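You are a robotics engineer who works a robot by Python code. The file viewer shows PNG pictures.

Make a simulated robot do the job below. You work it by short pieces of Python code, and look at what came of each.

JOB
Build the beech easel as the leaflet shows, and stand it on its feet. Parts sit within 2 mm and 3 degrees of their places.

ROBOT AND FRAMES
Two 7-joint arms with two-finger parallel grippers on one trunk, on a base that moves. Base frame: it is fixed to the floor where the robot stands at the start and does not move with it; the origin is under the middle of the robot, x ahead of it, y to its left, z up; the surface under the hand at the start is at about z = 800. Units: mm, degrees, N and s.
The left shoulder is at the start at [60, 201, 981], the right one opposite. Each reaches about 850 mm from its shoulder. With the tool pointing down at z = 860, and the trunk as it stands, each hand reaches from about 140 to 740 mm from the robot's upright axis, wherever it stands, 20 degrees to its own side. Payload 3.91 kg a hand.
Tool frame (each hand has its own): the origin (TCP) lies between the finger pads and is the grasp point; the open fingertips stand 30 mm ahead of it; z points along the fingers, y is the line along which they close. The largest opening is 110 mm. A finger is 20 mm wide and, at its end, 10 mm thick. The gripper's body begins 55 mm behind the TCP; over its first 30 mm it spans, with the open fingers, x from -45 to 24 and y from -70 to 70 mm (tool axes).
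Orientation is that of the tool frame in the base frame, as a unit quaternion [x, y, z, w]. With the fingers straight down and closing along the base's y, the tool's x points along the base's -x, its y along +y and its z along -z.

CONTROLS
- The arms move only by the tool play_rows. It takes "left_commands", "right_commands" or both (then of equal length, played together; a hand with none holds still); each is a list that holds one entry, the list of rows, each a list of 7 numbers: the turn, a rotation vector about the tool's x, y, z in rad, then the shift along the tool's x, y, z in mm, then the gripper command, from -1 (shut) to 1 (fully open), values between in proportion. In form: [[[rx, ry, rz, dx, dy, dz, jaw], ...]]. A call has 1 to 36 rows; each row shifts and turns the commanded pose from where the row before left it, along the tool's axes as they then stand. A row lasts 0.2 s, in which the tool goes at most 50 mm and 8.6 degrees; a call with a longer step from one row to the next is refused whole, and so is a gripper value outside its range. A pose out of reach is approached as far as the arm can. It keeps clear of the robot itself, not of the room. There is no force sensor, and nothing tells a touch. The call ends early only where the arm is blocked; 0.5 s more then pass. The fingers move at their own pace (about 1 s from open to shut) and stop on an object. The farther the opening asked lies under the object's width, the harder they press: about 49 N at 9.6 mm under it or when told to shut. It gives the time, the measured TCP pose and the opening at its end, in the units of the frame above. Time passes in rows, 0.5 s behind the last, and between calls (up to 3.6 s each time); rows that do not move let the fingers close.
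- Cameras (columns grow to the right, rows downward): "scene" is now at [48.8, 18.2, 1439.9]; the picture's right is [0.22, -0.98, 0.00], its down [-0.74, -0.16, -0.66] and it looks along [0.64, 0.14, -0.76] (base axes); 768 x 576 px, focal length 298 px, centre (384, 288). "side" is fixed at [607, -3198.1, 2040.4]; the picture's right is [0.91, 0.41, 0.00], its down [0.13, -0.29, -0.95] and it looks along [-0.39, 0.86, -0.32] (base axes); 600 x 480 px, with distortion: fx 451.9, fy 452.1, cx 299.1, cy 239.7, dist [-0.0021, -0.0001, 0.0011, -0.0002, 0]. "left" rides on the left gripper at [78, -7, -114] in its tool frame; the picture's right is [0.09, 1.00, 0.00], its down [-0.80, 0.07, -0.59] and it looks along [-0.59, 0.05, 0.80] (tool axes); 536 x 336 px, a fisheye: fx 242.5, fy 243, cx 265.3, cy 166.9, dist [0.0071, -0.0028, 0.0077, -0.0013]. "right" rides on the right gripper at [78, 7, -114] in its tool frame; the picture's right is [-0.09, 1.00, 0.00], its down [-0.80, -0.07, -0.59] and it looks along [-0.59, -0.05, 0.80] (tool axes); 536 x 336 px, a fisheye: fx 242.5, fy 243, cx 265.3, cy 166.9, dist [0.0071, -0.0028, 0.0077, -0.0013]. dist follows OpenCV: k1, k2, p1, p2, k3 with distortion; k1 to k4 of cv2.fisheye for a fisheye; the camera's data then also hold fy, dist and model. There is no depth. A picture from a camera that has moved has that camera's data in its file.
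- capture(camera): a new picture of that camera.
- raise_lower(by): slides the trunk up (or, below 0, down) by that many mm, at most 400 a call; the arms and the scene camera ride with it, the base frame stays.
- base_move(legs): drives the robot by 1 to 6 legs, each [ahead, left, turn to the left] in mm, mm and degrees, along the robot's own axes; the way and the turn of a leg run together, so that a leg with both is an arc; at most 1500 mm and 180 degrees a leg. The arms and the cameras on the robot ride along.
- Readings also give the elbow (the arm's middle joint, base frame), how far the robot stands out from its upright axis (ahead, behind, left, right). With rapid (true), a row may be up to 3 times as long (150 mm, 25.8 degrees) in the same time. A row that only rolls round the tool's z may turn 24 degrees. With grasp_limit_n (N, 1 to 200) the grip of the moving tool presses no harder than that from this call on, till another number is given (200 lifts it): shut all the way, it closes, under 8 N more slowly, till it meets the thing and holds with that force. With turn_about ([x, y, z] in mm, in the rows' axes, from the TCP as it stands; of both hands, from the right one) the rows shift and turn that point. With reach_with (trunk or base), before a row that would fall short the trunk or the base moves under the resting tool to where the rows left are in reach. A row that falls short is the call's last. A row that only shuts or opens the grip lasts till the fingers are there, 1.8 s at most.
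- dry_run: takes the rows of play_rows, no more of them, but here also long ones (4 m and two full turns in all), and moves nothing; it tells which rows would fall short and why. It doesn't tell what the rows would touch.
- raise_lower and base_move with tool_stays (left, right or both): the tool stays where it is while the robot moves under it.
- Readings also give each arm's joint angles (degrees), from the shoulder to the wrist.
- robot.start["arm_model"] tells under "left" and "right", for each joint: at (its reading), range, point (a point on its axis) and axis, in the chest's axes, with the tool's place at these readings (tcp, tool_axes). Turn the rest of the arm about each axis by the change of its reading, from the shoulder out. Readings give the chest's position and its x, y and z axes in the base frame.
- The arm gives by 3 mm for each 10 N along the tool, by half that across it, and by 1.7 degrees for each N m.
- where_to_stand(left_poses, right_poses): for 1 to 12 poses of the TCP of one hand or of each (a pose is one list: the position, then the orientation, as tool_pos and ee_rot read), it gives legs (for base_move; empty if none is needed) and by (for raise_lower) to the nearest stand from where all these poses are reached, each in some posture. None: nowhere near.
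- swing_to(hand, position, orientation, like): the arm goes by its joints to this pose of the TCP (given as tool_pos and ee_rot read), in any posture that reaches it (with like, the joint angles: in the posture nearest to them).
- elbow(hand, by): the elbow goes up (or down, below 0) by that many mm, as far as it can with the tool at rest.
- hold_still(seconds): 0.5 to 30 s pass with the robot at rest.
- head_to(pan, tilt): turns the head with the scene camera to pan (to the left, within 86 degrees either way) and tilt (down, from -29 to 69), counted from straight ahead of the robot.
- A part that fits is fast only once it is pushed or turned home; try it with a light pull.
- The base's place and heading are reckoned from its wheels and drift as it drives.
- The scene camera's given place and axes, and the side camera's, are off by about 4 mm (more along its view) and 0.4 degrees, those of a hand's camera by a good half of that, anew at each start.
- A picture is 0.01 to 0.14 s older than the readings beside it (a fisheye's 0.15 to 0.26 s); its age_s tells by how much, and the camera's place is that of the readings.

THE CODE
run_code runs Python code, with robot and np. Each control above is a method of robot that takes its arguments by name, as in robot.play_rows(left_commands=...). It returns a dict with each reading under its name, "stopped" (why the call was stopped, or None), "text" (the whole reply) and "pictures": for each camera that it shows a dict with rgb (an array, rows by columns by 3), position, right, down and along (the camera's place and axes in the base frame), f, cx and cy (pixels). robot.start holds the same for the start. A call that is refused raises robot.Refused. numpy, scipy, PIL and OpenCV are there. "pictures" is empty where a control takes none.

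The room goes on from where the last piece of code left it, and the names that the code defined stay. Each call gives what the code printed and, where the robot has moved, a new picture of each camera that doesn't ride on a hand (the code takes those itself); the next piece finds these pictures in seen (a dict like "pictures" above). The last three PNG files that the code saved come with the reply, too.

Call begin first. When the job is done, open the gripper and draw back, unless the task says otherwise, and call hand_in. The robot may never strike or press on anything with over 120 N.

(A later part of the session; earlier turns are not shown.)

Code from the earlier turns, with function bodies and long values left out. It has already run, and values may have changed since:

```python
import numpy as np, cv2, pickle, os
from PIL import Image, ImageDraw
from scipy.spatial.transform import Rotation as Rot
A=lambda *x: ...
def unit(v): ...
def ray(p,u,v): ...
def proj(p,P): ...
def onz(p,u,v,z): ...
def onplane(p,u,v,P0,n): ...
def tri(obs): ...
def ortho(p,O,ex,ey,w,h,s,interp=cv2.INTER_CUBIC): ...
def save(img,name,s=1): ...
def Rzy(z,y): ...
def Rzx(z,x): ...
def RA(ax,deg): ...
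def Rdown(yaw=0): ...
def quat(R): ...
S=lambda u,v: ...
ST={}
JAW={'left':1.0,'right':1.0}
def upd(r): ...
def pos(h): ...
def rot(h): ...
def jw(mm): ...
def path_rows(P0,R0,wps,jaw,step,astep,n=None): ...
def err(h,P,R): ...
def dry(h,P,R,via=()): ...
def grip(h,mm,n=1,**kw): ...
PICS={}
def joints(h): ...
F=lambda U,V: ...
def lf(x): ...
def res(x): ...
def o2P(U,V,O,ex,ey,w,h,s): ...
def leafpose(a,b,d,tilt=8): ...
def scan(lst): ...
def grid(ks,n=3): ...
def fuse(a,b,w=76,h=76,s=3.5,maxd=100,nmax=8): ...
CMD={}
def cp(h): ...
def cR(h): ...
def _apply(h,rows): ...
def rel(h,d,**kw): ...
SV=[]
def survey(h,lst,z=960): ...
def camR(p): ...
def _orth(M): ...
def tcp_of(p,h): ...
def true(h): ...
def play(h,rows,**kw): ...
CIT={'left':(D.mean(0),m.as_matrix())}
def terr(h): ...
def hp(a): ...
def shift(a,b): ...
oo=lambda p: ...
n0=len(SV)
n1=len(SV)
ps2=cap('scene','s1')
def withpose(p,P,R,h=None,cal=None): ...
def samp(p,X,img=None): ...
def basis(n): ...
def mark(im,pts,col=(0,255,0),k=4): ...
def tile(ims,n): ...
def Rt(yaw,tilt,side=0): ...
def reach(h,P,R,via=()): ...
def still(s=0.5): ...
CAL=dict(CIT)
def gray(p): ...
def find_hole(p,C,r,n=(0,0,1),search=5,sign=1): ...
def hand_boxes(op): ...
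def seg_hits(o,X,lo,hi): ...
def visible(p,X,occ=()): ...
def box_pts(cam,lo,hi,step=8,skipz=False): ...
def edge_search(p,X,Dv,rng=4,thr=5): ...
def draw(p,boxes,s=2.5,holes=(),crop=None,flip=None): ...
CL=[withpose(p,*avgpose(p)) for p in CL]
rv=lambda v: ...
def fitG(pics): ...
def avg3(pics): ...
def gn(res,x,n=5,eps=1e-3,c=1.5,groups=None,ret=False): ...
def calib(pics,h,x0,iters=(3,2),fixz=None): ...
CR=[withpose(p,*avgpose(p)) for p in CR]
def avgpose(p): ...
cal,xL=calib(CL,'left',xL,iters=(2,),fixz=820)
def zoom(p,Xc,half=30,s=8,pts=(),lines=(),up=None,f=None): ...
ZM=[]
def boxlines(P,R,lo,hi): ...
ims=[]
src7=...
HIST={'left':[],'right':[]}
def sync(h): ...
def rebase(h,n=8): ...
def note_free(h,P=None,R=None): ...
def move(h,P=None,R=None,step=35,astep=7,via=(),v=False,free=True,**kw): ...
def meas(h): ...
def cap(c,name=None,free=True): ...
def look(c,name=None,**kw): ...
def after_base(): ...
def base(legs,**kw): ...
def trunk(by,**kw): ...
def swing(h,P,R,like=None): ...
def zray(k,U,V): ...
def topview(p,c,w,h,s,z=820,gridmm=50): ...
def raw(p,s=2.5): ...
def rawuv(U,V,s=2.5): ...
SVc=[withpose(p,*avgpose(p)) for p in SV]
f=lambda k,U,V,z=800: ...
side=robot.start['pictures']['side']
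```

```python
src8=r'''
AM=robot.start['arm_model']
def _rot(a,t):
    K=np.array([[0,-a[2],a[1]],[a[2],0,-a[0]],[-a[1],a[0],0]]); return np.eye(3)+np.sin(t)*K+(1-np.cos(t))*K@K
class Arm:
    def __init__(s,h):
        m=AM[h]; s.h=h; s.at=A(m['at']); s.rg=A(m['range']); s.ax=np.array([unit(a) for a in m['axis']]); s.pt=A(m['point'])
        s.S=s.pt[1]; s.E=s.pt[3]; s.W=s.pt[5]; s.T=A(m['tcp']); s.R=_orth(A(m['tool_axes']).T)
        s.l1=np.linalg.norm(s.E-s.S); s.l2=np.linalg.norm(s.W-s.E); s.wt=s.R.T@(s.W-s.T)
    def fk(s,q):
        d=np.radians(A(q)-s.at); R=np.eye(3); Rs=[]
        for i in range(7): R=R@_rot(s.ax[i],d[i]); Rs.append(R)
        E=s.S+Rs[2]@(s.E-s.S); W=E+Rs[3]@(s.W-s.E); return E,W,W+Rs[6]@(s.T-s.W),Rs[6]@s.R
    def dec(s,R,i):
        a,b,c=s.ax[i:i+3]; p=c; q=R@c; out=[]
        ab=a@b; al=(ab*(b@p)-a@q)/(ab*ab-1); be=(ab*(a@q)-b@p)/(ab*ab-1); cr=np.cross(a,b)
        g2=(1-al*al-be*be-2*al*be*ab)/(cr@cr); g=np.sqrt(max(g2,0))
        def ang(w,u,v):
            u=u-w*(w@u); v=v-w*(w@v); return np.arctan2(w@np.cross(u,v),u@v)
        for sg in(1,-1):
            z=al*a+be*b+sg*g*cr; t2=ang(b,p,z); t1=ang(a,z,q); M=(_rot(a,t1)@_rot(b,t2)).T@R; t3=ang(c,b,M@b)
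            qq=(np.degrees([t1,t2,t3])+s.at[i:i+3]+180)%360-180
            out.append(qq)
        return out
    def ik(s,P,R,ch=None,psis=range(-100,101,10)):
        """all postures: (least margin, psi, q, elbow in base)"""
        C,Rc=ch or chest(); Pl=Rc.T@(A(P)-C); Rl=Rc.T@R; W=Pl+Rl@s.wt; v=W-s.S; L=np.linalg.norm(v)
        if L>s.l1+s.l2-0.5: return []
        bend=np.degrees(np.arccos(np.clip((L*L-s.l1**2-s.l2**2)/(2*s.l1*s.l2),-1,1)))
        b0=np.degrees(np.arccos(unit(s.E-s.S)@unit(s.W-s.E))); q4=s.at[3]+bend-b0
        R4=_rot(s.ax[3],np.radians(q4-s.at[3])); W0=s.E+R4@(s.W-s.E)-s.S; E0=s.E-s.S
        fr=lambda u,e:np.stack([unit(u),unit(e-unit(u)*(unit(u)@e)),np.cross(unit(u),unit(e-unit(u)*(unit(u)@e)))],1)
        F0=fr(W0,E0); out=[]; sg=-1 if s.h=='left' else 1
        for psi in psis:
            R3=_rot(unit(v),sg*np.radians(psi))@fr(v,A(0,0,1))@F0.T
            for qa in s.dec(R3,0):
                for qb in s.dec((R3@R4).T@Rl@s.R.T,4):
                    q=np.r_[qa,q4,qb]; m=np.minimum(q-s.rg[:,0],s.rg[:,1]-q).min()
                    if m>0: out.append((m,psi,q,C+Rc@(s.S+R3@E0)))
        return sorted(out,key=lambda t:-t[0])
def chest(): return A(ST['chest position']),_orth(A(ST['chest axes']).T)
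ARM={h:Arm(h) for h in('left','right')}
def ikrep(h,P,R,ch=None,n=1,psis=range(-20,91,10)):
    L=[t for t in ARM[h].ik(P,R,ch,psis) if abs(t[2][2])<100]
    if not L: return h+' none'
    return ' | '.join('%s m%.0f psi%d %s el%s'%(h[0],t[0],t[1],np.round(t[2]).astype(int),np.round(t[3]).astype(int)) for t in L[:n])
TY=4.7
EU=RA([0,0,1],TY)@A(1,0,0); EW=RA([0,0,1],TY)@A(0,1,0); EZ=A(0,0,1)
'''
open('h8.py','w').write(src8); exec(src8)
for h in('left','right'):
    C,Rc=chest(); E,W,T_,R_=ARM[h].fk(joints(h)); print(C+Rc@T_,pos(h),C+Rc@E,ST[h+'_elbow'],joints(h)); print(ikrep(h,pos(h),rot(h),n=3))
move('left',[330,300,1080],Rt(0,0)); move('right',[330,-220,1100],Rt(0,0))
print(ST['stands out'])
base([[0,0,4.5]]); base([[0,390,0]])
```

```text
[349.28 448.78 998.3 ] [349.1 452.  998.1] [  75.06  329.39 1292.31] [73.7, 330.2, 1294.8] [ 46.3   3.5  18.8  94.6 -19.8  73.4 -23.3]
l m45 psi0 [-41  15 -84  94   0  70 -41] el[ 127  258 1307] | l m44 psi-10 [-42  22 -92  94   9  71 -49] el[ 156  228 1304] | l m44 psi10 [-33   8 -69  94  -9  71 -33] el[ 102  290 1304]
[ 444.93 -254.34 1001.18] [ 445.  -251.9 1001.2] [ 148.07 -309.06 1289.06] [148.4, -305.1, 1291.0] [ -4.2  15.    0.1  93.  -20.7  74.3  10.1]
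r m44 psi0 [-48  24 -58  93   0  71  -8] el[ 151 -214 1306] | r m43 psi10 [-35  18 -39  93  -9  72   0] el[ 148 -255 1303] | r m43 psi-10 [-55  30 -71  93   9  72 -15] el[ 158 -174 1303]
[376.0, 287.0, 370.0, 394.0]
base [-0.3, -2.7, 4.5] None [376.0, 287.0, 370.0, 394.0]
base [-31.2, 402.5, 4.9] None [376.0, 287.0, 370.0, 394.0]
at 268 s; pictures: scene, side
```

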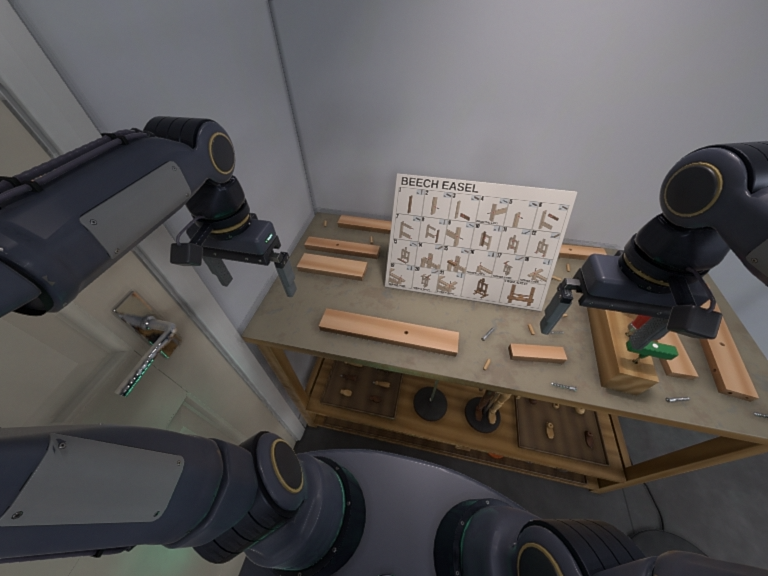

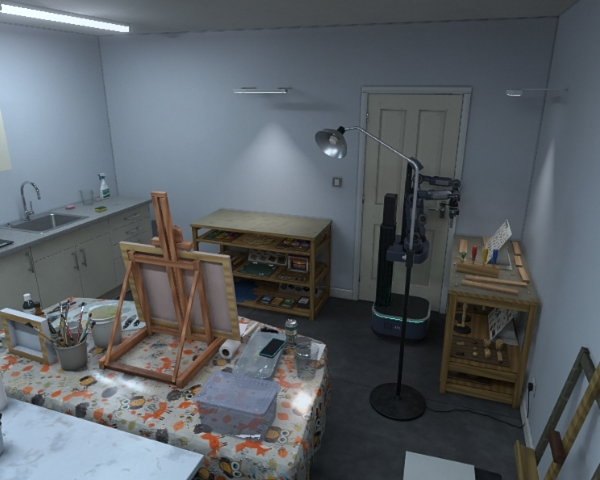

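```python
src9=r'''
TF={'R':RA([0,0,1],4.7),'O':A(391,-363,0)}
def toT(P): return TF['R'].T@(A(P)-TF['O'])
def frT(P): return TF['R']@A(P)+TF['O']
RAWST={}
def upd(r):
    for k,v in r.items():
        if k!='pictures': RAWST[k]=v
    ST.update(RAWST)
    for h in('left','right'):
        ST[h+'_tool_pos']=toT(RAWST[h+'_tool_pos']); ST[h+'_elbow']=toT(RAWST[h+'_elbow'])
        ST[h+'_ee_rot']=Rot.from_matrix(TF['R'].T@Rot.from_quat(RAWST[h+'_ee_rot']).as_matrix()).as_quat()
    ST['chest position']=toT(RAWST['chest position']); ST['chest axes']=A(RAWST['chest axes'])@TF['R']
    x,y,a=RAWST['robot x, y, heading']; ST['robot x, y, heading']=np.r_[toT([x,y,0])[:2],a-np.degrees(np.arctan2(TF['R'][1,0],TF['R'][0,0]))]
    return r
def picT(p):
    q=dict(p); q['position']=toT(p['position'])
    for k in('right','down','along'): q[k]=TF['R'].T@A(p[k])
    if 'P' in q: q['P']=toT(p['P']); q['R']=TF['R'].T@p['R']
    return q
def getpic(c): return picT(robot.capture(camera=c)['pictures'][c])
def true(h): return tcp_of(getpic(h),h)
def cap(c,name=None,free=True):
    p=getpic(c)
    if c in('left','right'):
        p.update(tp=pos(c),tR=rot(c),cp=cp(c),cR=cR(c),hand=c,op=ST[c+'_opening'])
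        P,R=avgpose(p); p['avg']=(P,R)
        if free and np.linalg.norm(P-cp(c))<2.5 and len(HIST[c])>3:
            P=P*.7+cp(c)*.3
        p=withpose(p,P,R)
    if name: PICS[name]=p
    return p
def swing(h,P,R,like=None):
    kw={} if like is None else dict(like=[float(x) for x in like])
    r=upd(robot.swing_to(hand=h,position=[float(x) for x in frT(P)],orientation=quat(TF['R']@R),**kw)); still(); sync(h)
    e=err(h,P,R); print(h,'swung',pos(h),'err',e[0],'joints',joints(h),r['stopped']); return r
def state():
    for h in('left','right'): print(h,pos(h),'z',rot(h)[:,2],'x',rot(h)[:,0],'op',ST[h+'_opening'],'q',joints(h),'el',ST[h+'_elbow'])
    print('robot',ST['robot x, y, heading'],'chest z',ST['chest position'][2],'t',ST['time_s'])
'''
open('h9.py','w').write(src9); exec(src9)
RAWST.update(ST); still(); after_base(); state()
base([[35,0,-0.2]])
SVT=[picT(p) for p in SVc]; ps2T=picT(ps2)
ps3=cap('scene')
print('handle',tri([(ps3,150,322),(picT(side),443,211)]))
move('left',[200,1090,1000],Rt(0,0)); a=look('left')
move('left',[330,1100,960],Rt(0,25)); b=look('left')
move('left',[430,1110,960],Rt(0,40)); c=look('left'); state()
save(raw(a),'a.png'); save(raw(b),'b.png'); save(raw(c),'c.png'); LB=[a,b,c]
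```

```text
left [ -29.44 1101.52 1081.  ] z [ 0. -0. -1.] x [-1.   -0.01 -0.  ] op 109.9 q [ 38.6  -9.2  35.2  99.7 -14.6  86.4  -2.9] el [-343.16 1086.07 1305.4 ]
right [ -28.55  581.49 1099.3 ] z [ 0.  0. -1.] x [-1. -0. -0.] op 109.9 q [-12.2  -4.7   6.5  99.5 -18.4  91.6  19.2] el [-324.77  477.52 1292.8 ]
robot [-358.06  797.42    0.2 ] chest z 980.4 t 268.2
base [-318.33  799.87    0.2 ] None [376.0, 287.0, 370.0, 394.0]
handle (array([ -87.39, 1273.77,  996.24]), [array([-1.4, 12.8]), array([ 2.3, -1.3])])
left [ 428.66 1107.2   959.  ] z [ 0.64  0.01 -0.77] x [-0.77  0.   -0.64] op 109.9 q [ 19.1  52.1  33.1  51.7 -54.3  45.5  12.7] el [ -12.01 1156.07 1147.1 ]
right [   5.96  580.16 1099.1 ] z [ 0.  0. -1.] x [-1. -0. -0.] op 109.9 q [-12.3  -4.9   6.5  99.6 -18.4  91.7  19.3] el [-292.96  481.12 1295.9 ]
robot [-318.33  799.87    0.2 ] chest z 981.1 t 276.2
at 276 s; pictures: scene, side, a.png, b.png, c.png
```

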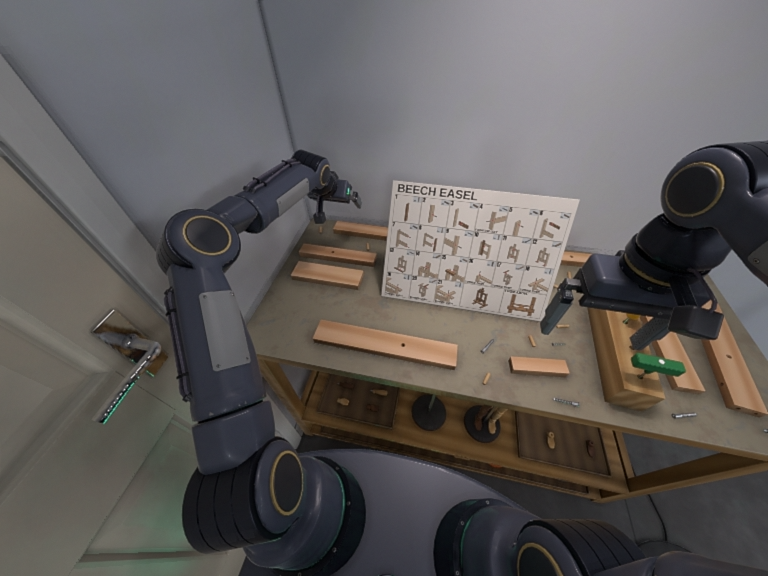

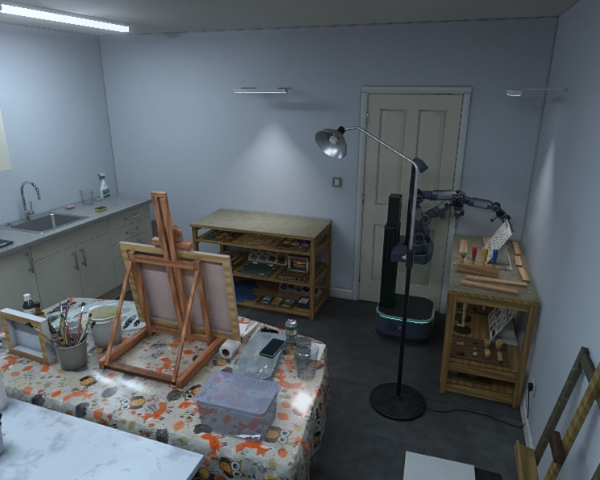

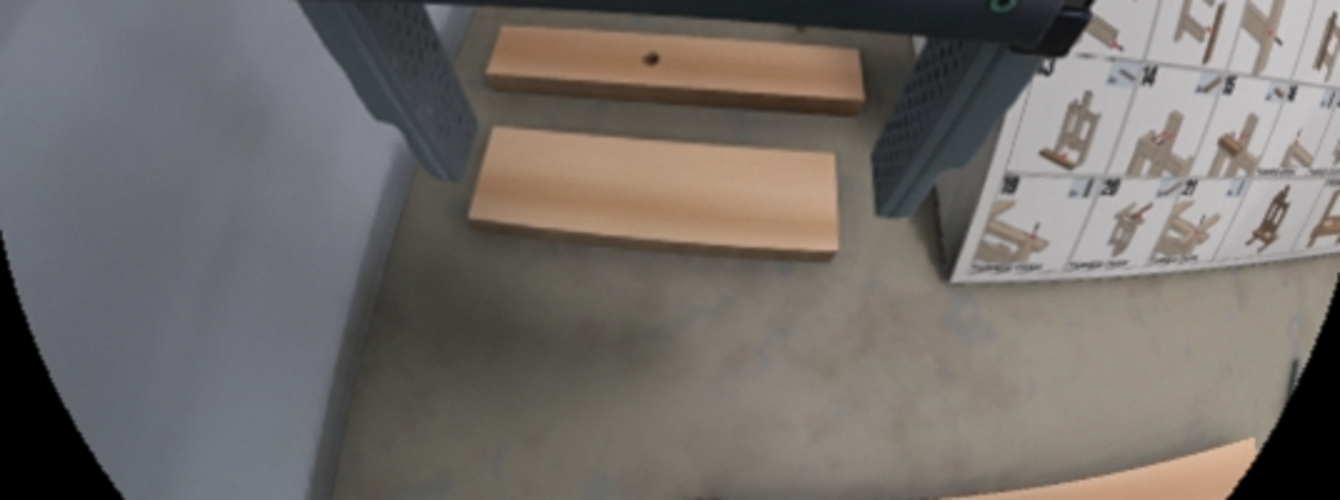

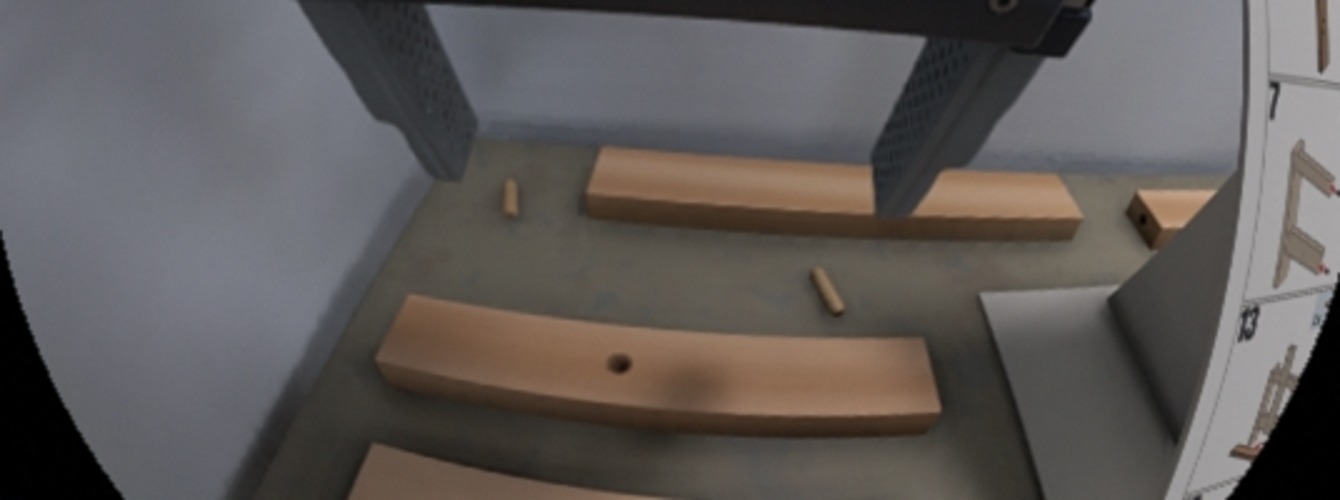

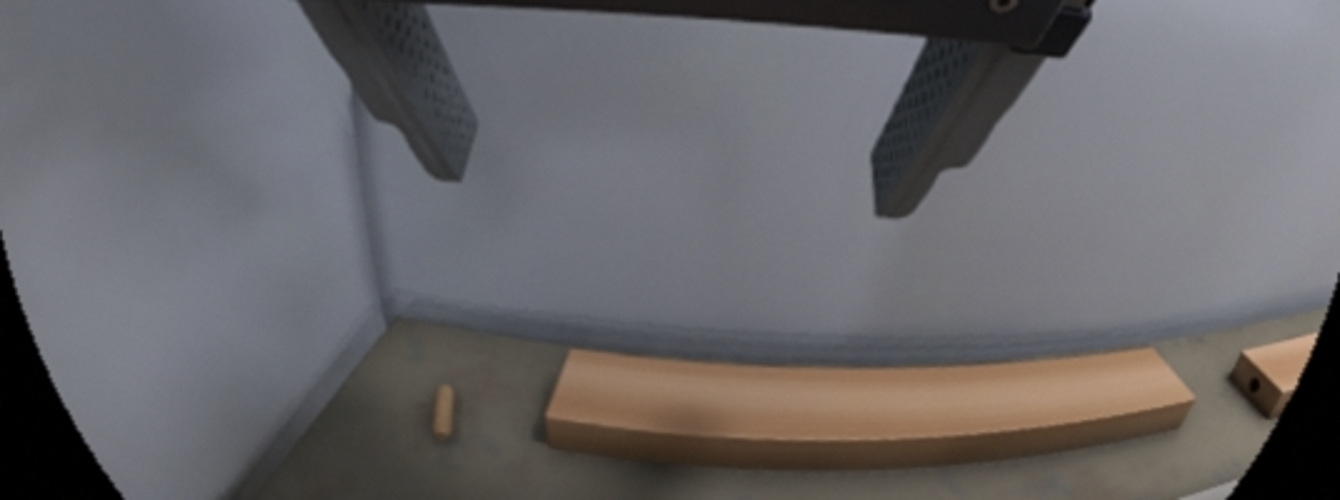

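```python
move('left',[300,1080,980],Rt(0,20))
r=upd(robot.elbow(hand='left',by=60)); still(); sync('left'); state()
save(np.hstack([topview(LB[0],(380,1080),400,400,2,gridmm=20),topview(LB[1],(380,1030),460,400,2,gridmm=20)]),'a.png')
save(topview(LB[2],(480,1000),600,160,2.5,gridmm=20),'b.png')
```

```text
left [ 300.47 1082.02  980.6 ] z [ 0.34 -0.   -0.94] x [-0.94  0.   -0.34] op 109.9 q [ -6.5  34.2 -12.8  69.4 -12.9  55.8  -1.1] el [ -70.36 1077.39 1248.1 ]
right [   5.94  579.96 1099.1 ] z [ 0.  0. -1.] x [-1. -0. -0.] op 109.9 q [-12.2  -4.8   6.5  99.5 -18.4  91.7  19.3] el [-292.96  481.12 1295.9 ]
robot [-318.33  799.87    0.2 ] chest z 979.4 t 279.6
at 280 s; pictures: scene, side, a.png, b.png
```

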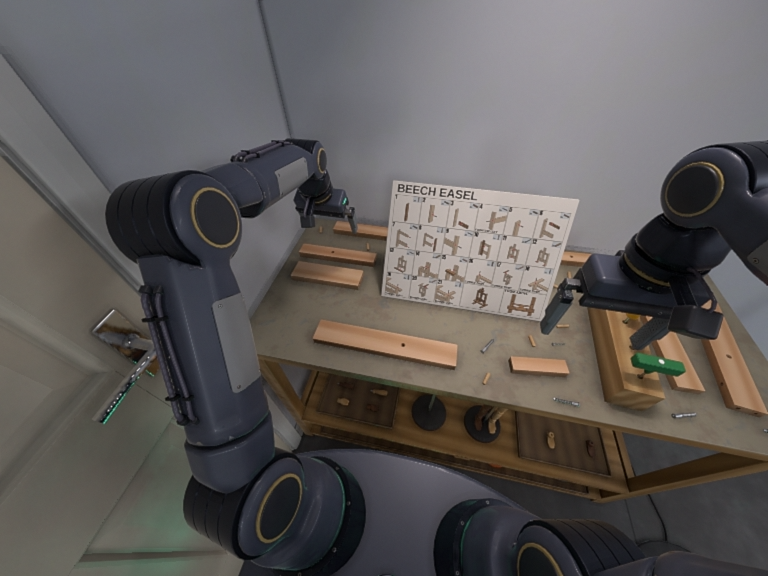

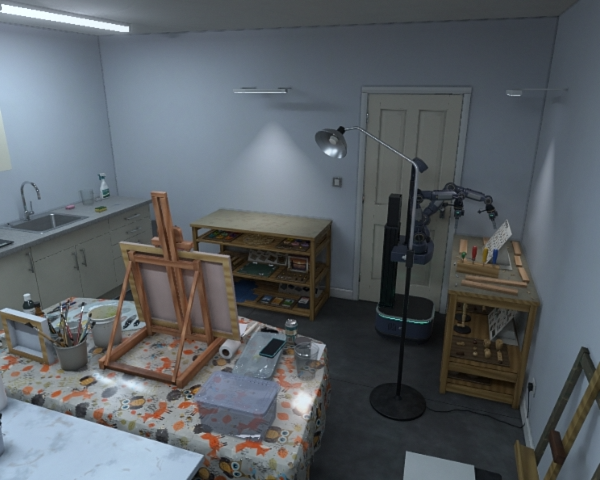

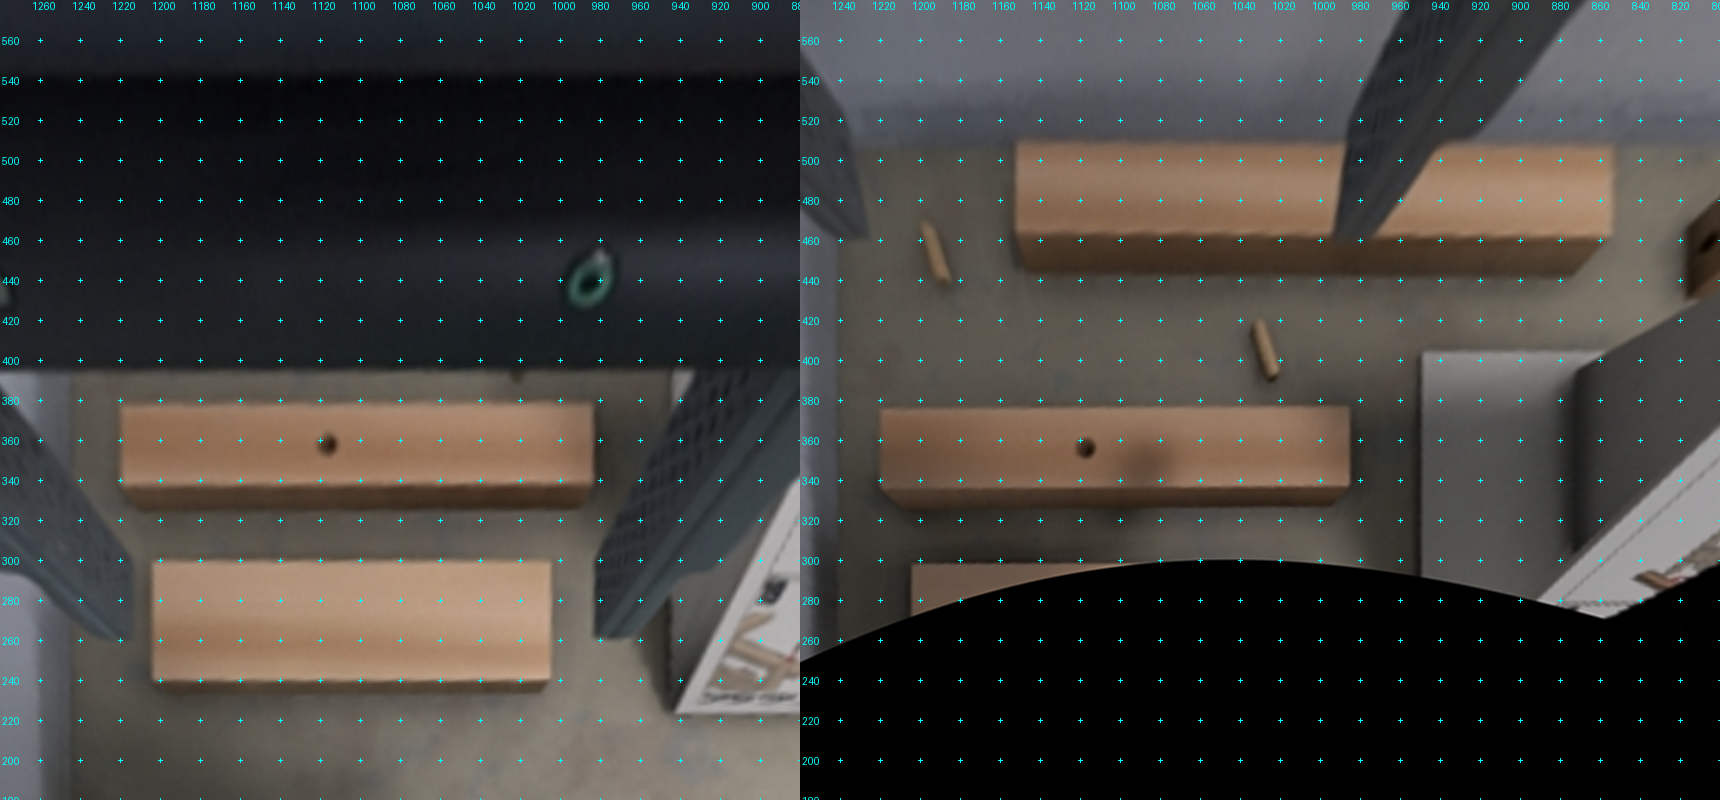

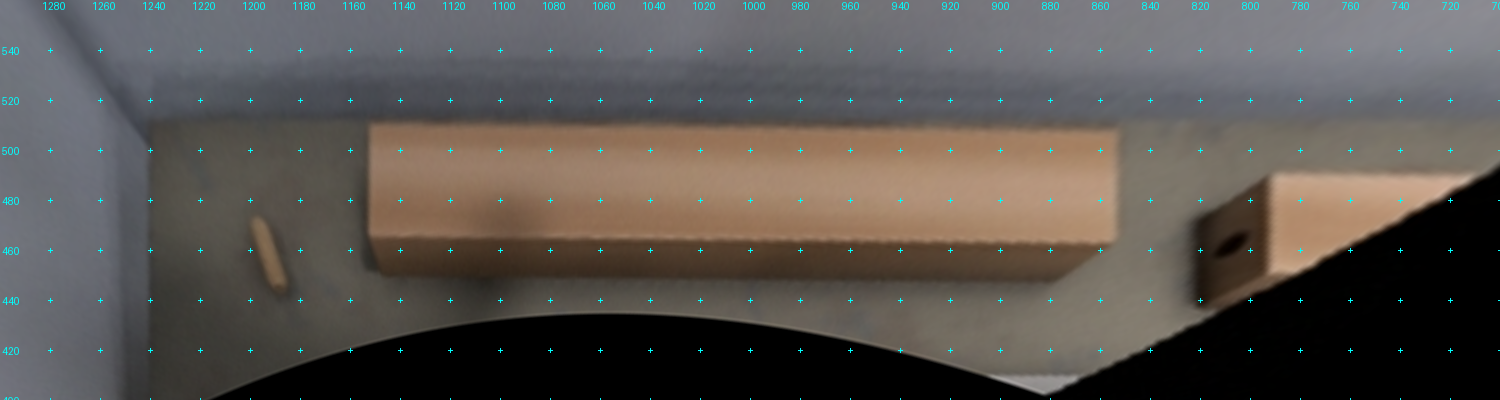

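```python
src10=r'''
def box(P,R,dims): d=A(dims)/2; return [A(P),R,-d,d]
def flat(u,w,yaw,dims,z=None): return box([u,w,800+dims[2]/2 if z is None else z],RA([0,0,1],yaw),dims)
def yawof(R,k=0): return float(np.degrees(np.arctan2(R[1,k],R[0,k])))
def fit(pics,boxes,sd=(5,5,.3,.1,.1,3),rngs=(6,3,2),occ=(),skipz=False,step=8,piv=None,thr=5,v=True,sil=False,axes=None):
    """rigid fit of a list of boxes to edges; sd: prior (shift, turn) along axes (default bench axes)"""
    single=not isinstance(boxes[0],list)
    B=[boxes] if single else boxes; piv=B[0][0] if piv is None else A(piv); ax=np.eye(3) if axes is None else axes
    def T(x): Rm=rv(ax@x[3:6]); return Rm,piv-Rm@piv+ax@x[:3]
    x=np.zeros(6)
    for rng in rngs:
        Rm,t=T(x); cur=[[Rm@b[0]+t,Rm@b[1],b[2],b[3]] for b in B]; obs=[]
        for p in pics:
            Xs=[];Ds=[]
            for k,(P,R,lo,hi) in enumerate(cur):
                E=box_pts(R.T@(p['position']-P),lo,hi,step)
                if len(E)==0: continue
                if sil: E=E[E[:,6]>0]
                X=E[:,:3]@R.T+P; Dv=E[:,3:6]@R.T
                oth=[[b[0],b[1],b[2]-1.5,b[3]+1.5] for j,b in enumerate(cur) if j!=k]
                ok=visible(p,X,list(occ)+oth)
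                if skipz: ok&=X[:,2]>804
                Xs.append(X[ok]); Ds.append(Dv[ok])
            X=np.concatenate(Xs); Dv=np.concatenate(Ds)
            if len(X)==0: continue
            uv,n,ok=edge_search(p,X,Dv,rng,thr); obs.append((p,(X[ok]-t)@Rm,uv[ok],n[ok]))
        def res(x):
            Rm,t=T(x)
            return np.concatenate([((proj(p,X@Rm.T+t)-uv)*n).sum(1)/0.5 for p,X,uv,n in obs]+[x/A(sd)])
        x,r,s=gn(res,x,n=3,c=1.0)
    Rm,t=T(x); cur=[[Rm@b[0]+t,Rm@b[1],b[2],b[3]] for b in B]
    if v: print('fit d',x,'n',len(r)-6,'med px %.2f'%(0.5*np.median(np.abs(r[:-6]))),'sd',s,'-> P',cur[0][0],'yaw %.2f'%yawof(cur[0][1]))
    FIT['T']=(Rm,t)
    return cur[0] if single else cur
FIT={}
def tobody(P,R,b): return [R.T@(b[0]-P),R.T@b[1],b[2],b[3]]
def frombody(P,R,b): return [P+R@b[0],R@b[1],b[2],b[3]]
def handfor(bh,Pb,Rb):
    """hand pose that puts the held box bh (in the tool frame) at Pb,Rb"""
    R=Rb@bh[1].T; return A(Pb)-R@bh[0],R
def grip(h,mm,**kw):
    JAW[h]=jw(mm); r=play(h,[[0,0,0,0,0,0,JAW[h]]],**kw); still(); print(h,'opening',ST[h+'_opening'],'err',err(h,*CMD[h])[0]); return r
def go(h,P=None,R=None,via=(),**kw):
    P=cp(h) if P is None else A(P); R=cR(h) if R is None else R
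    ok,t=reach(h,P,R,via)
    if not ok: raise RuntimeError('not in reach: '+t)
    return move(h,P,R,via=via,**kw)
def along(h,d,**kw): return move(h,cp(h)+cR(h)[:,2]*d,**kw)
STILE=(340,56,20); LRAIL=(200,60,20); URAIL=(200,40,20); FOOT=(236,40,20); LEDGE=(300,44,20)
'''
open('h10.py','w').write(src10); exec(src10)
go('left',[90,1020,1000],Rt(0,0)); go('left',[90,900,960],Rt(0,0)); a=look('left')
go('left',[81,905,930],Rt(-90,0)); b=look('left'); state()
SA=fit([a,b],flat(80.7,885.3,89.4,STILE),rngs=(10,5,3,2),skipz=True)
save(np.vstack([draw(a,[SA]),draw(b,[SA])]),'a.png')
RL=Rzx([0,-1,0],[0,0,-1]); RR=Rzx([0,1,0],[0,0,-1])
for u in(40,80): print(ikrep('left',[u,800,1080],RL,n=2)); print(ikrep('right',[u,800,1080],RR,n=2))
```

```text
left [ 79.44 905.23 930.5 ] z [ 0.  0. -1.] x [0. 1. 0.] op 109.9 q [-17.4  22.9   6.7 107.1 -24.2  60.9 -52.4] el [-139.67 1070.34 1285.7 ]
right [   5.01  579.64 1099.1 ] z [ 0.  0. -1.] x [-1. -0. -0.] op 109.9 q [-12.2  -4.7   6.5  99.6 -18.4  91.5  19.2] el [-290.8   479.34 1294.8 ]
robot [-318.33  799.87    0.2 ] chest z 980.1 t 286.6
fit d [ 1.06 10.72  1.09  0.03 -0.01  0.12] n 138 med px 0.23 sd [0.07 0.27 0.22 0.1  0.1  0.04] -> P [ 81.76 896.02 811.09] yaw 89.52
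l m31 psi10 [-35  19 -34 121 -95 -82  44] el[-174 1051 1303] | l m31 psi10 [ -35   19  -34  121   85   82 -136] el[-174 1051 1303]
r m31 psi10 [-36  19 -34 121 -95 -81  44] el[-174  548 1302] | r m31 psi10 [ -36   19  -34  121   85   81 -136] el[-174  548 1302]
l m39 psi20 [  -7   21   -2  113 -101  -73   48] el[-141 1095 1281] | l m39 psi20 [  -7   21   -2  113   79   73 -132] el[-141 1095 1281]
r m39 psi20 [  -7   21   -2  113 -101  -73   48] el[-141  504 1281] | r m39 psi20 [  -7   21   -2  113   79   73 -132] el[-141  504 1281]
at 287 s; pictures: scene, side, a.png
```

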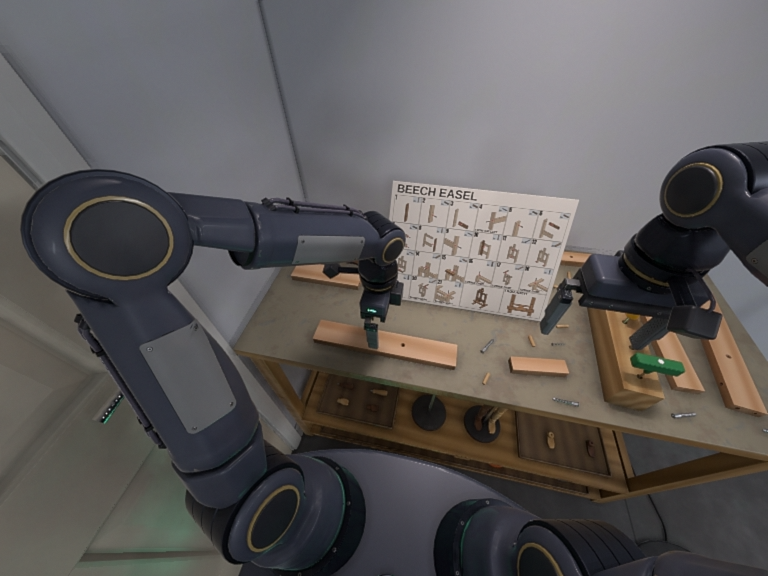

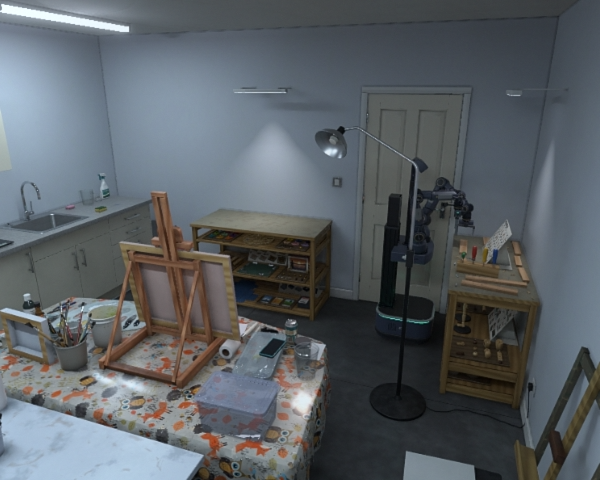

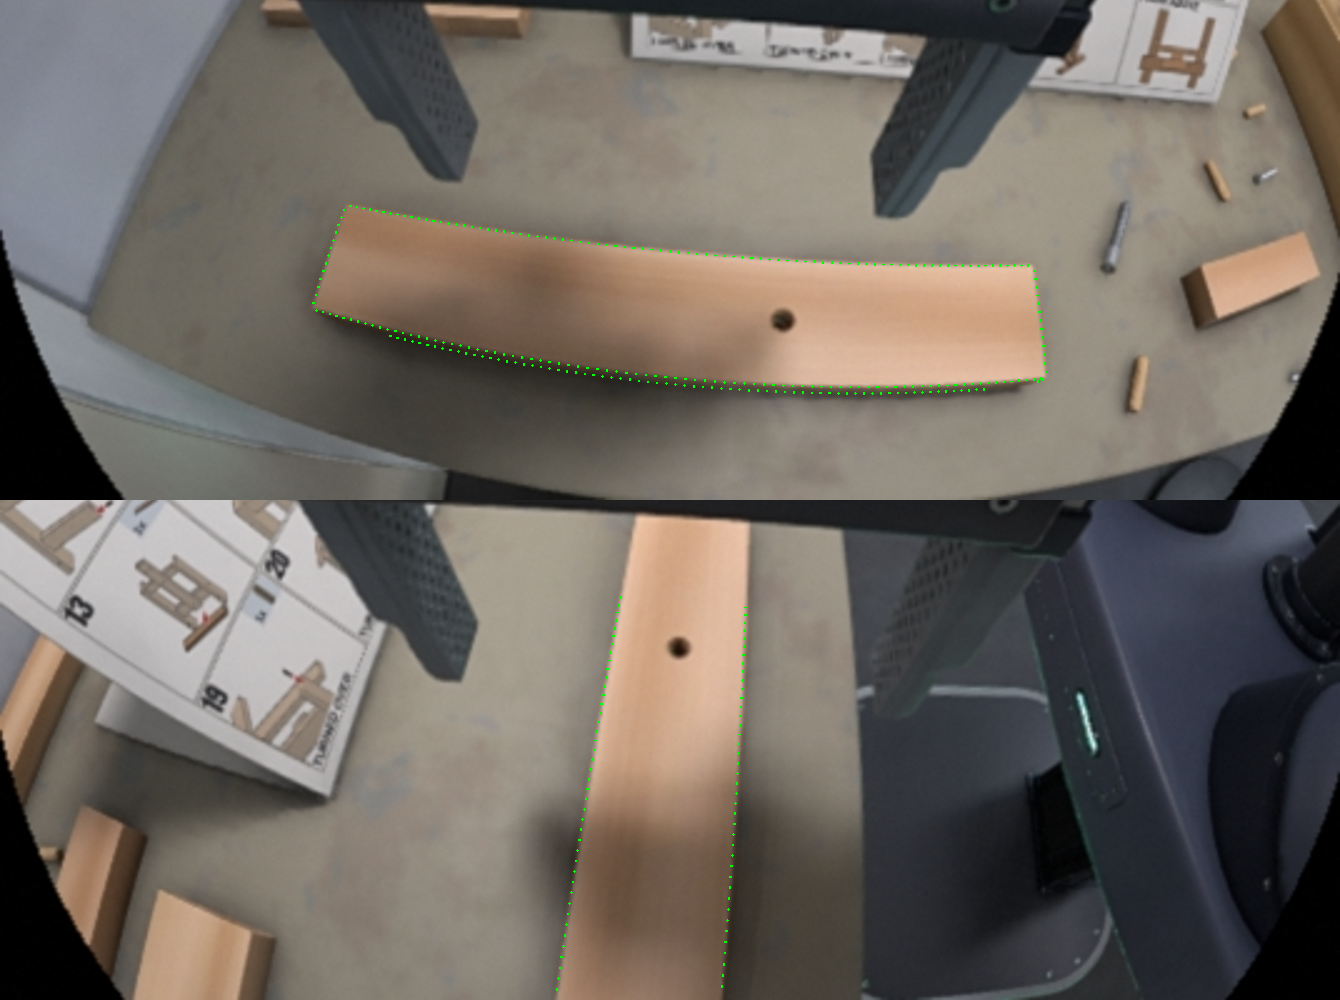

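```python
def relocate(du,dw,dyaw=0,about=(0,0,0)):
    """things now appear shifted by du,dw (and turned by dyaw about 'about'): take that out"""
    Rm=RA([0,0,1],dyaw); ab=A(about); t=ab-Rm@ab+A(du,dw,0)
    TF['O']=TF['O']+TF['R']@t; TF['R']=TF['R']@Rm
    f=lambda P:Rm.T@(P-t)
    for h in CMD:
        CMD[h]=[f(CMD[h][0]),Rm.T@CMD[h][1]]; HIST[h]=[(f(a),Rm.T@b,f(c),Rm.T@d) for a,b,c,d in HIST[h]]
    upd({})
relocate(1,10.7); SA[0]=A(80.76,885.3,810)
HELD={}
def hold(h,b): HELD[h]=tobody(*meas(h),b); print('in hand',HELD[h][0])
def held(h,cmd=False): return frombody(*(CMD[h] if cmd else meas(h)),HELD[h])
R=Rt(yawof(SA[1])-180,0); P=SA[0]+SA[1][:,0]*22; 
grip('left',80)
go('left',[P[0],P[1],880],R); go('left',[P[0],P[1],832.5],R,step=15,v=True)
grip('left',0); hold('left',SA)
go('left',[P[0],P[1],880],R,step=15,v=True)
go('left',[70,830,1060],R); go('left',[70,822,1090],RL,v=True); state()
go('right',[70,600,1090],Rt(90,0)); go('right',[70,660,1050],RR); state()
a=look('right'); b=held('left'); print(b[0])
bb=fit([a],b,sd=(2,2,2,1,1,1),occ=[(*meas('left'),*hb) for hb in hand_boxes(56)]); save(draw(a,[bb]),'a.png')
```

```text
left opening 79.8 err [-1.85  0.36  0.4 ]
left cmd [ 80.95 907.3  832.5 ] err [-2.78 -0.3  -0.8 ] [-0.08  0.08 -0.  ] open 79.8
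left opening 55.6 err [-1.25  0.08  0.1 ]
in hand [-21.63   2.59  22.5 ]
left cmd [ 80.95 907.3  880.  ] err [-1.24  0.18 -0.1 ] [ 0.1   0.4  -0.08] open 55.6
left cmd [  70.  822. 1090.] err [ 0.53  1.95 -0.4 ] [ 0.01  0.34 -0.11] open 55.6
left [  70.53  823.95 1089.6 ] z [-0. -1. -0.] x [-0.01  0.   -1.  ] op 55.6 q [  13.8   17.8   16.6  114.4   71.9   72.2 -128.1] el [-164.48 1125.11 1274.  ]
right [   4.04  569.24 1099.1 ] z [ 0.  0. -1.] x [-1. -0. -0.] op 109.9 q [-12.2  -4.7   6.5  99.6 -18.4  91.5  19.2] el [-291.8   468.64 1294.8 ]
robot [-319.33  789.17    0.2 ] chest z 980.1 t 298.2
left [  70.62  823.84 1089.6 ] z [-0. -1. -0.] x [-0.  0. -1.] op 55.6 q [  13.8   17.7   16.6  114.4   71.8   72.2 -128. ] el [-164.48 1125.11 1274.  ]
right [  69.49  659.98 1048.7 ] z [ 0.01  1.   -0.  ] x [ 0. -0. -1.] op 109.9 q [  17.5   19.7    0.9  112.    64.    88.  -134.5] el [-155.74  446.72 1268.5 ]
robot [-319.33  789.17    0.2 ] chest z 980.0 t 304.9
[  72.42  801.71 1111.22]
fit d [-3.15 -4.04 -0.03  0.93 -0.06 -0.11] n 45 med px 0.18 sd [0.18 0.99 2.   0.63 0.09 1.  ] -> P [  69.28  797.67 1111.19] yaw 103.48
at 305 s; pictures: scene, side, a.png
```

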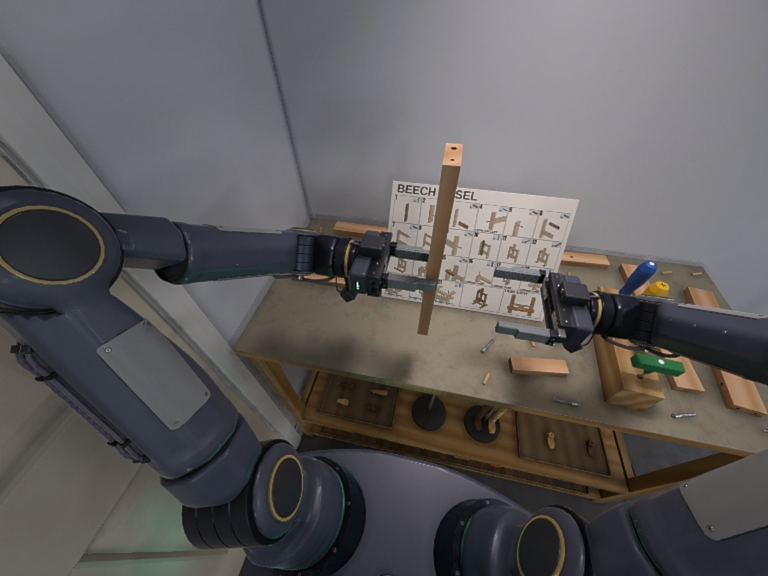

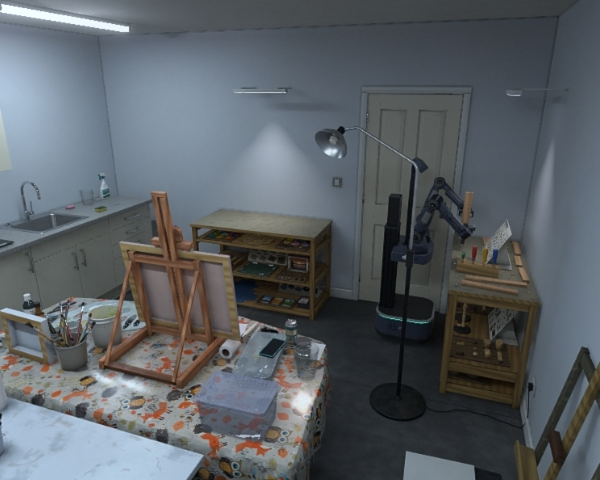

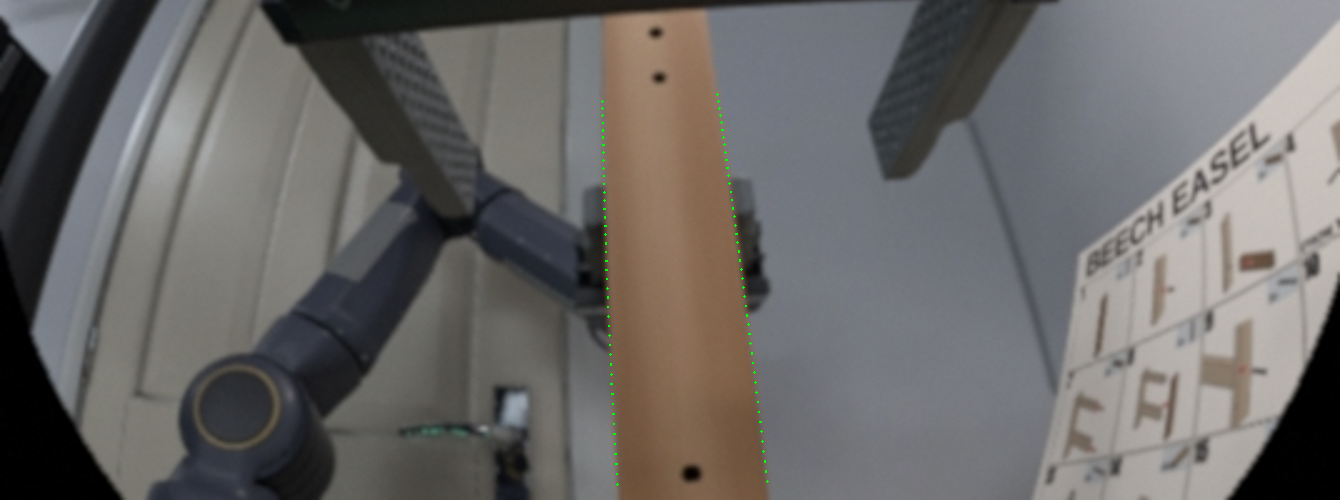

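```python
src11=r'''
def hold(h,b,center=True):
    bh=tobody(*meas(h),b); y0=bh[0][1]
    if center:
        k=np.abs(bh[1][1]).argmax(); a=bh[1][:,k]*np.sign(bh[1][1,k]); cr=np.cross(a,[0,1,0])
        Rm=Rot.from_rotvec(cr).as_matrix(); piv=A(0,0,20); c=piv+Rm@(bh[0]-piv); bh[1]=Rm@bh[1]
        mid=(bh[2][k]+bh[3][k])/2*np.sign(bh[1][1,k]); c[1]=-mid; bh[0]=c
    HELD[h]=bh; print('in hand',bh[0],'y was %.2f'%y0)
def settle(h,P=None,R=None,n=2,tol=0.7):
    """go to the pose in free air and take out what error the readings show"""
    P=cp(h) if P is None else A(P); R=cR(h) if R is None else R
    for i in range(n+1):
        still(); Pm,Rm=meas(h); note_free(h,Pm,Rm); note_free(h,Pm,Rm); e=Pm-P; er=np.degrees(Rot.from_matrix(Rm@R.T).as_rotvec())
        if (np.abs(e).max()<tol and np.abs(er).max()<0.25) or i==n: break
        rebase(h,5); rows=path_rows(cp(h),cR(h),[(P,R)],JAW[h],20,5); play(h,rows)
    return e,er
def terr(h):
    P,R=meas(h); return P-cp(h),np.degrees(Rot.from_matrix(R@cR(h).T).as_rotvec())
'''
open('h11.py','w').write(src11); exec(src11)
HELD['left'][0][1]=0
b=held('left'); print(b[0],b[1])
RRx=Rzx(-b[1][:,2],b[1][:,0])
P=b[0]-b[1][:,0]*22+b[1][:,2]*-22.5*-1 if False else b[0]-b[1][:,0]*22-RRx[:,2]*22.5
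print(RRx,P)
```

```text
[  69.83  801.71 1111.23] [[-0.01 -1.   -0.  ]
 [ 0.   -0.    1.  ]
 [-1.    0.01  0.  ]]
[[-0.01  1.    0.  ]
 [ 0.    0.   -1.  ]
 [-1.   -0.01 -0.  ]] [  69.91  824.15 1133.29]
at 305 s; pictures: none, as the robot has not moved
```

```python
RRx=Rzx(b[1][:,2],b[1][:,0]); P=b[0]-b[1][:,0]*22-RRx[:,2]*22.5; print(P)
grip('right',85)
go('right',P-RRx[:,2]*60,RRx); print(settle('right')); go('right',P,RRx,step=15,v=True); print(settle('right',P,RRx))
grip('right',0); hold('right',held('left')); print(terr('left'),terr('right'))
grip('left',85); along('left',-90,step=25); 
go('left',[70,1020,1100],Rt(-90,0))
Rb=RA([0,1,0],0)@np.stack([[0,-1,0],[1,0,0],[0,0,1.]],1)@np.diag([1,1,1.])
b=held('right'); print(b[1])
```

```text
[  69.99  779.15 1133.17]
right opening 85.0 err [ 1.38  2.23 -2.5 ]
(array([ 0.1 , -1.78, -0.32]), array([0.1 , 0.33, 0.32]))
right cmd [  69.99  779.15 1133.17] err [-0.25 -2.6   0.43] [ 0.2   0.01 -0.33] open 85.0
(array([ 0.32,  1.23, -0.24]), array([-0.25, -0.07,  0.25]))
right opening 55.5 err [ 0.58  1.34 -0.47]
in hand [21.7  -0.   22.17] y was 0.43
(array([-0.17,  2.23, -0.69]), array([ 0.02, -0.16, -0.17])) (array([ 0.21,  0.53, -0.41]), array([-0.5 , -0.41,  0.17]))
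left opening 84.9 err [ 0.7   1.63 -0.1 ]
[[-0.   -1.   -0.01]
 [ 0.   -0.01  1.  ]
 [-1.    0.    0.  ]]
at 323 s; pictures: scene, side
```

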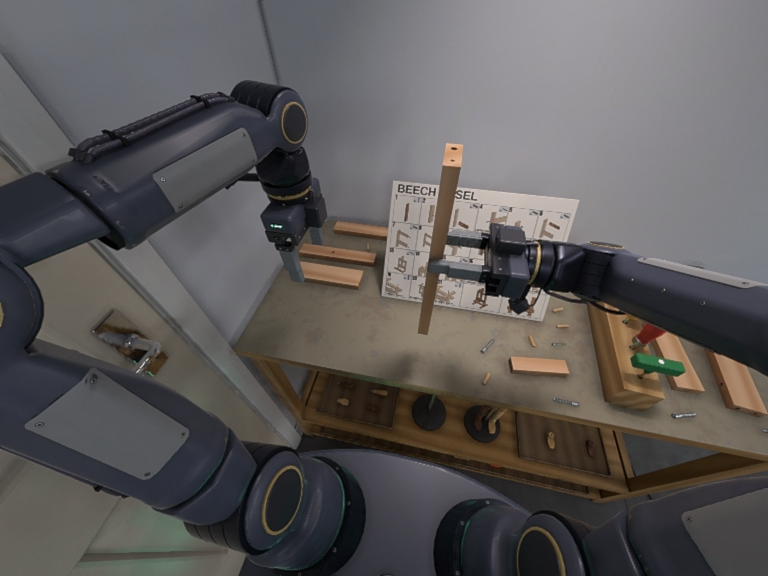

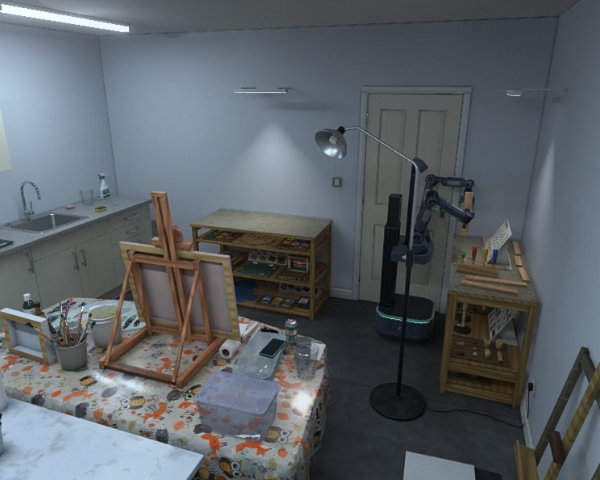

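```python
Rb=np.stack([[0,-1,0],[-1,0,0],[0,0,-1.]],1)
go('left',[30,1080,1120],Rt(-30,0))
P,R=handfor(HELD['right'],[100,850,810],Rb); print(P,R)
go('right',P+A(0,-60,220),R); go('right',P+A(0,0,30),R); settle('right')
go('right',P+A(0,0,-1.5),R,step=8,free=False,v=True); still(); print(terr('right'))
SA=held('right'); grip('right',80); rel('right',(0,0,90),free=False); a=look('right')
go('right',[60,560,1080],Rt(0,0))
go('left',[100,930,930],Rt(0,0)); b=look('left'); go('left',[100,740,930],Rt(0,0)); c=look('left')
SA=fit([b,c],box([100,850,810],Rb,STILE),skipz=True)
save(np.vstack([draw(b,[SA]),draw(c,[SA])]),'a.png')
for p in(b,c):
    for w in(920,895,705):
        C,rr,q=find_hole(p,(100,w,820),4,search=12); print(C,SA[1].T@(C-SA[0]),round(rr,2),round(q,2))
```

```text
[100.   871.86 832.02] [[-0.   -1.   -0.  ]
 [-1.    0.   -0.01]
 [ 0.01  0.   -1.  ]]
right cmd [100.   871.86 830.52] err [0.86 1.27 0.88] [-0.    0.1   0.08] open 55.5
(array([0.45, 0.15, 0.48]), array([-0.  , -0.  ,  0.05]))
right opening 79.4 err [0.92 0.76 1.18]
fit d [-0.15  0.03  0.13  0.03 -0.03 -0.05] n 189 med px 0.51 sd [0.08 0.17 0.17 0.07 0.1  0.04] -> P [ 99.85 850.03 810.13] yaw -90.05
[ 99.45 925.33 820.  ] [-75.31   0.45  -9.84] 3.61 0.83
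[ 99.4  895.36 820.  ] [-45.33   0.48  -9.85] 3.46 0.75
[ 99.1  710.38 820.  ] [139.65   0.63  -9.94] 3.36 0.81
[100.76 924.76 820.  ] [-74.74  -0.85  -9.84] 3.61 0.72
[100.62 894.75 820.  ] [-44.73  -0.74  -9.85] 3.26 0.69
[100.29 709.84 820.  ] [140.19  -0.56  -9.94] 3.66 0.85
at 347 s; pictures: scene, side, a.png
```

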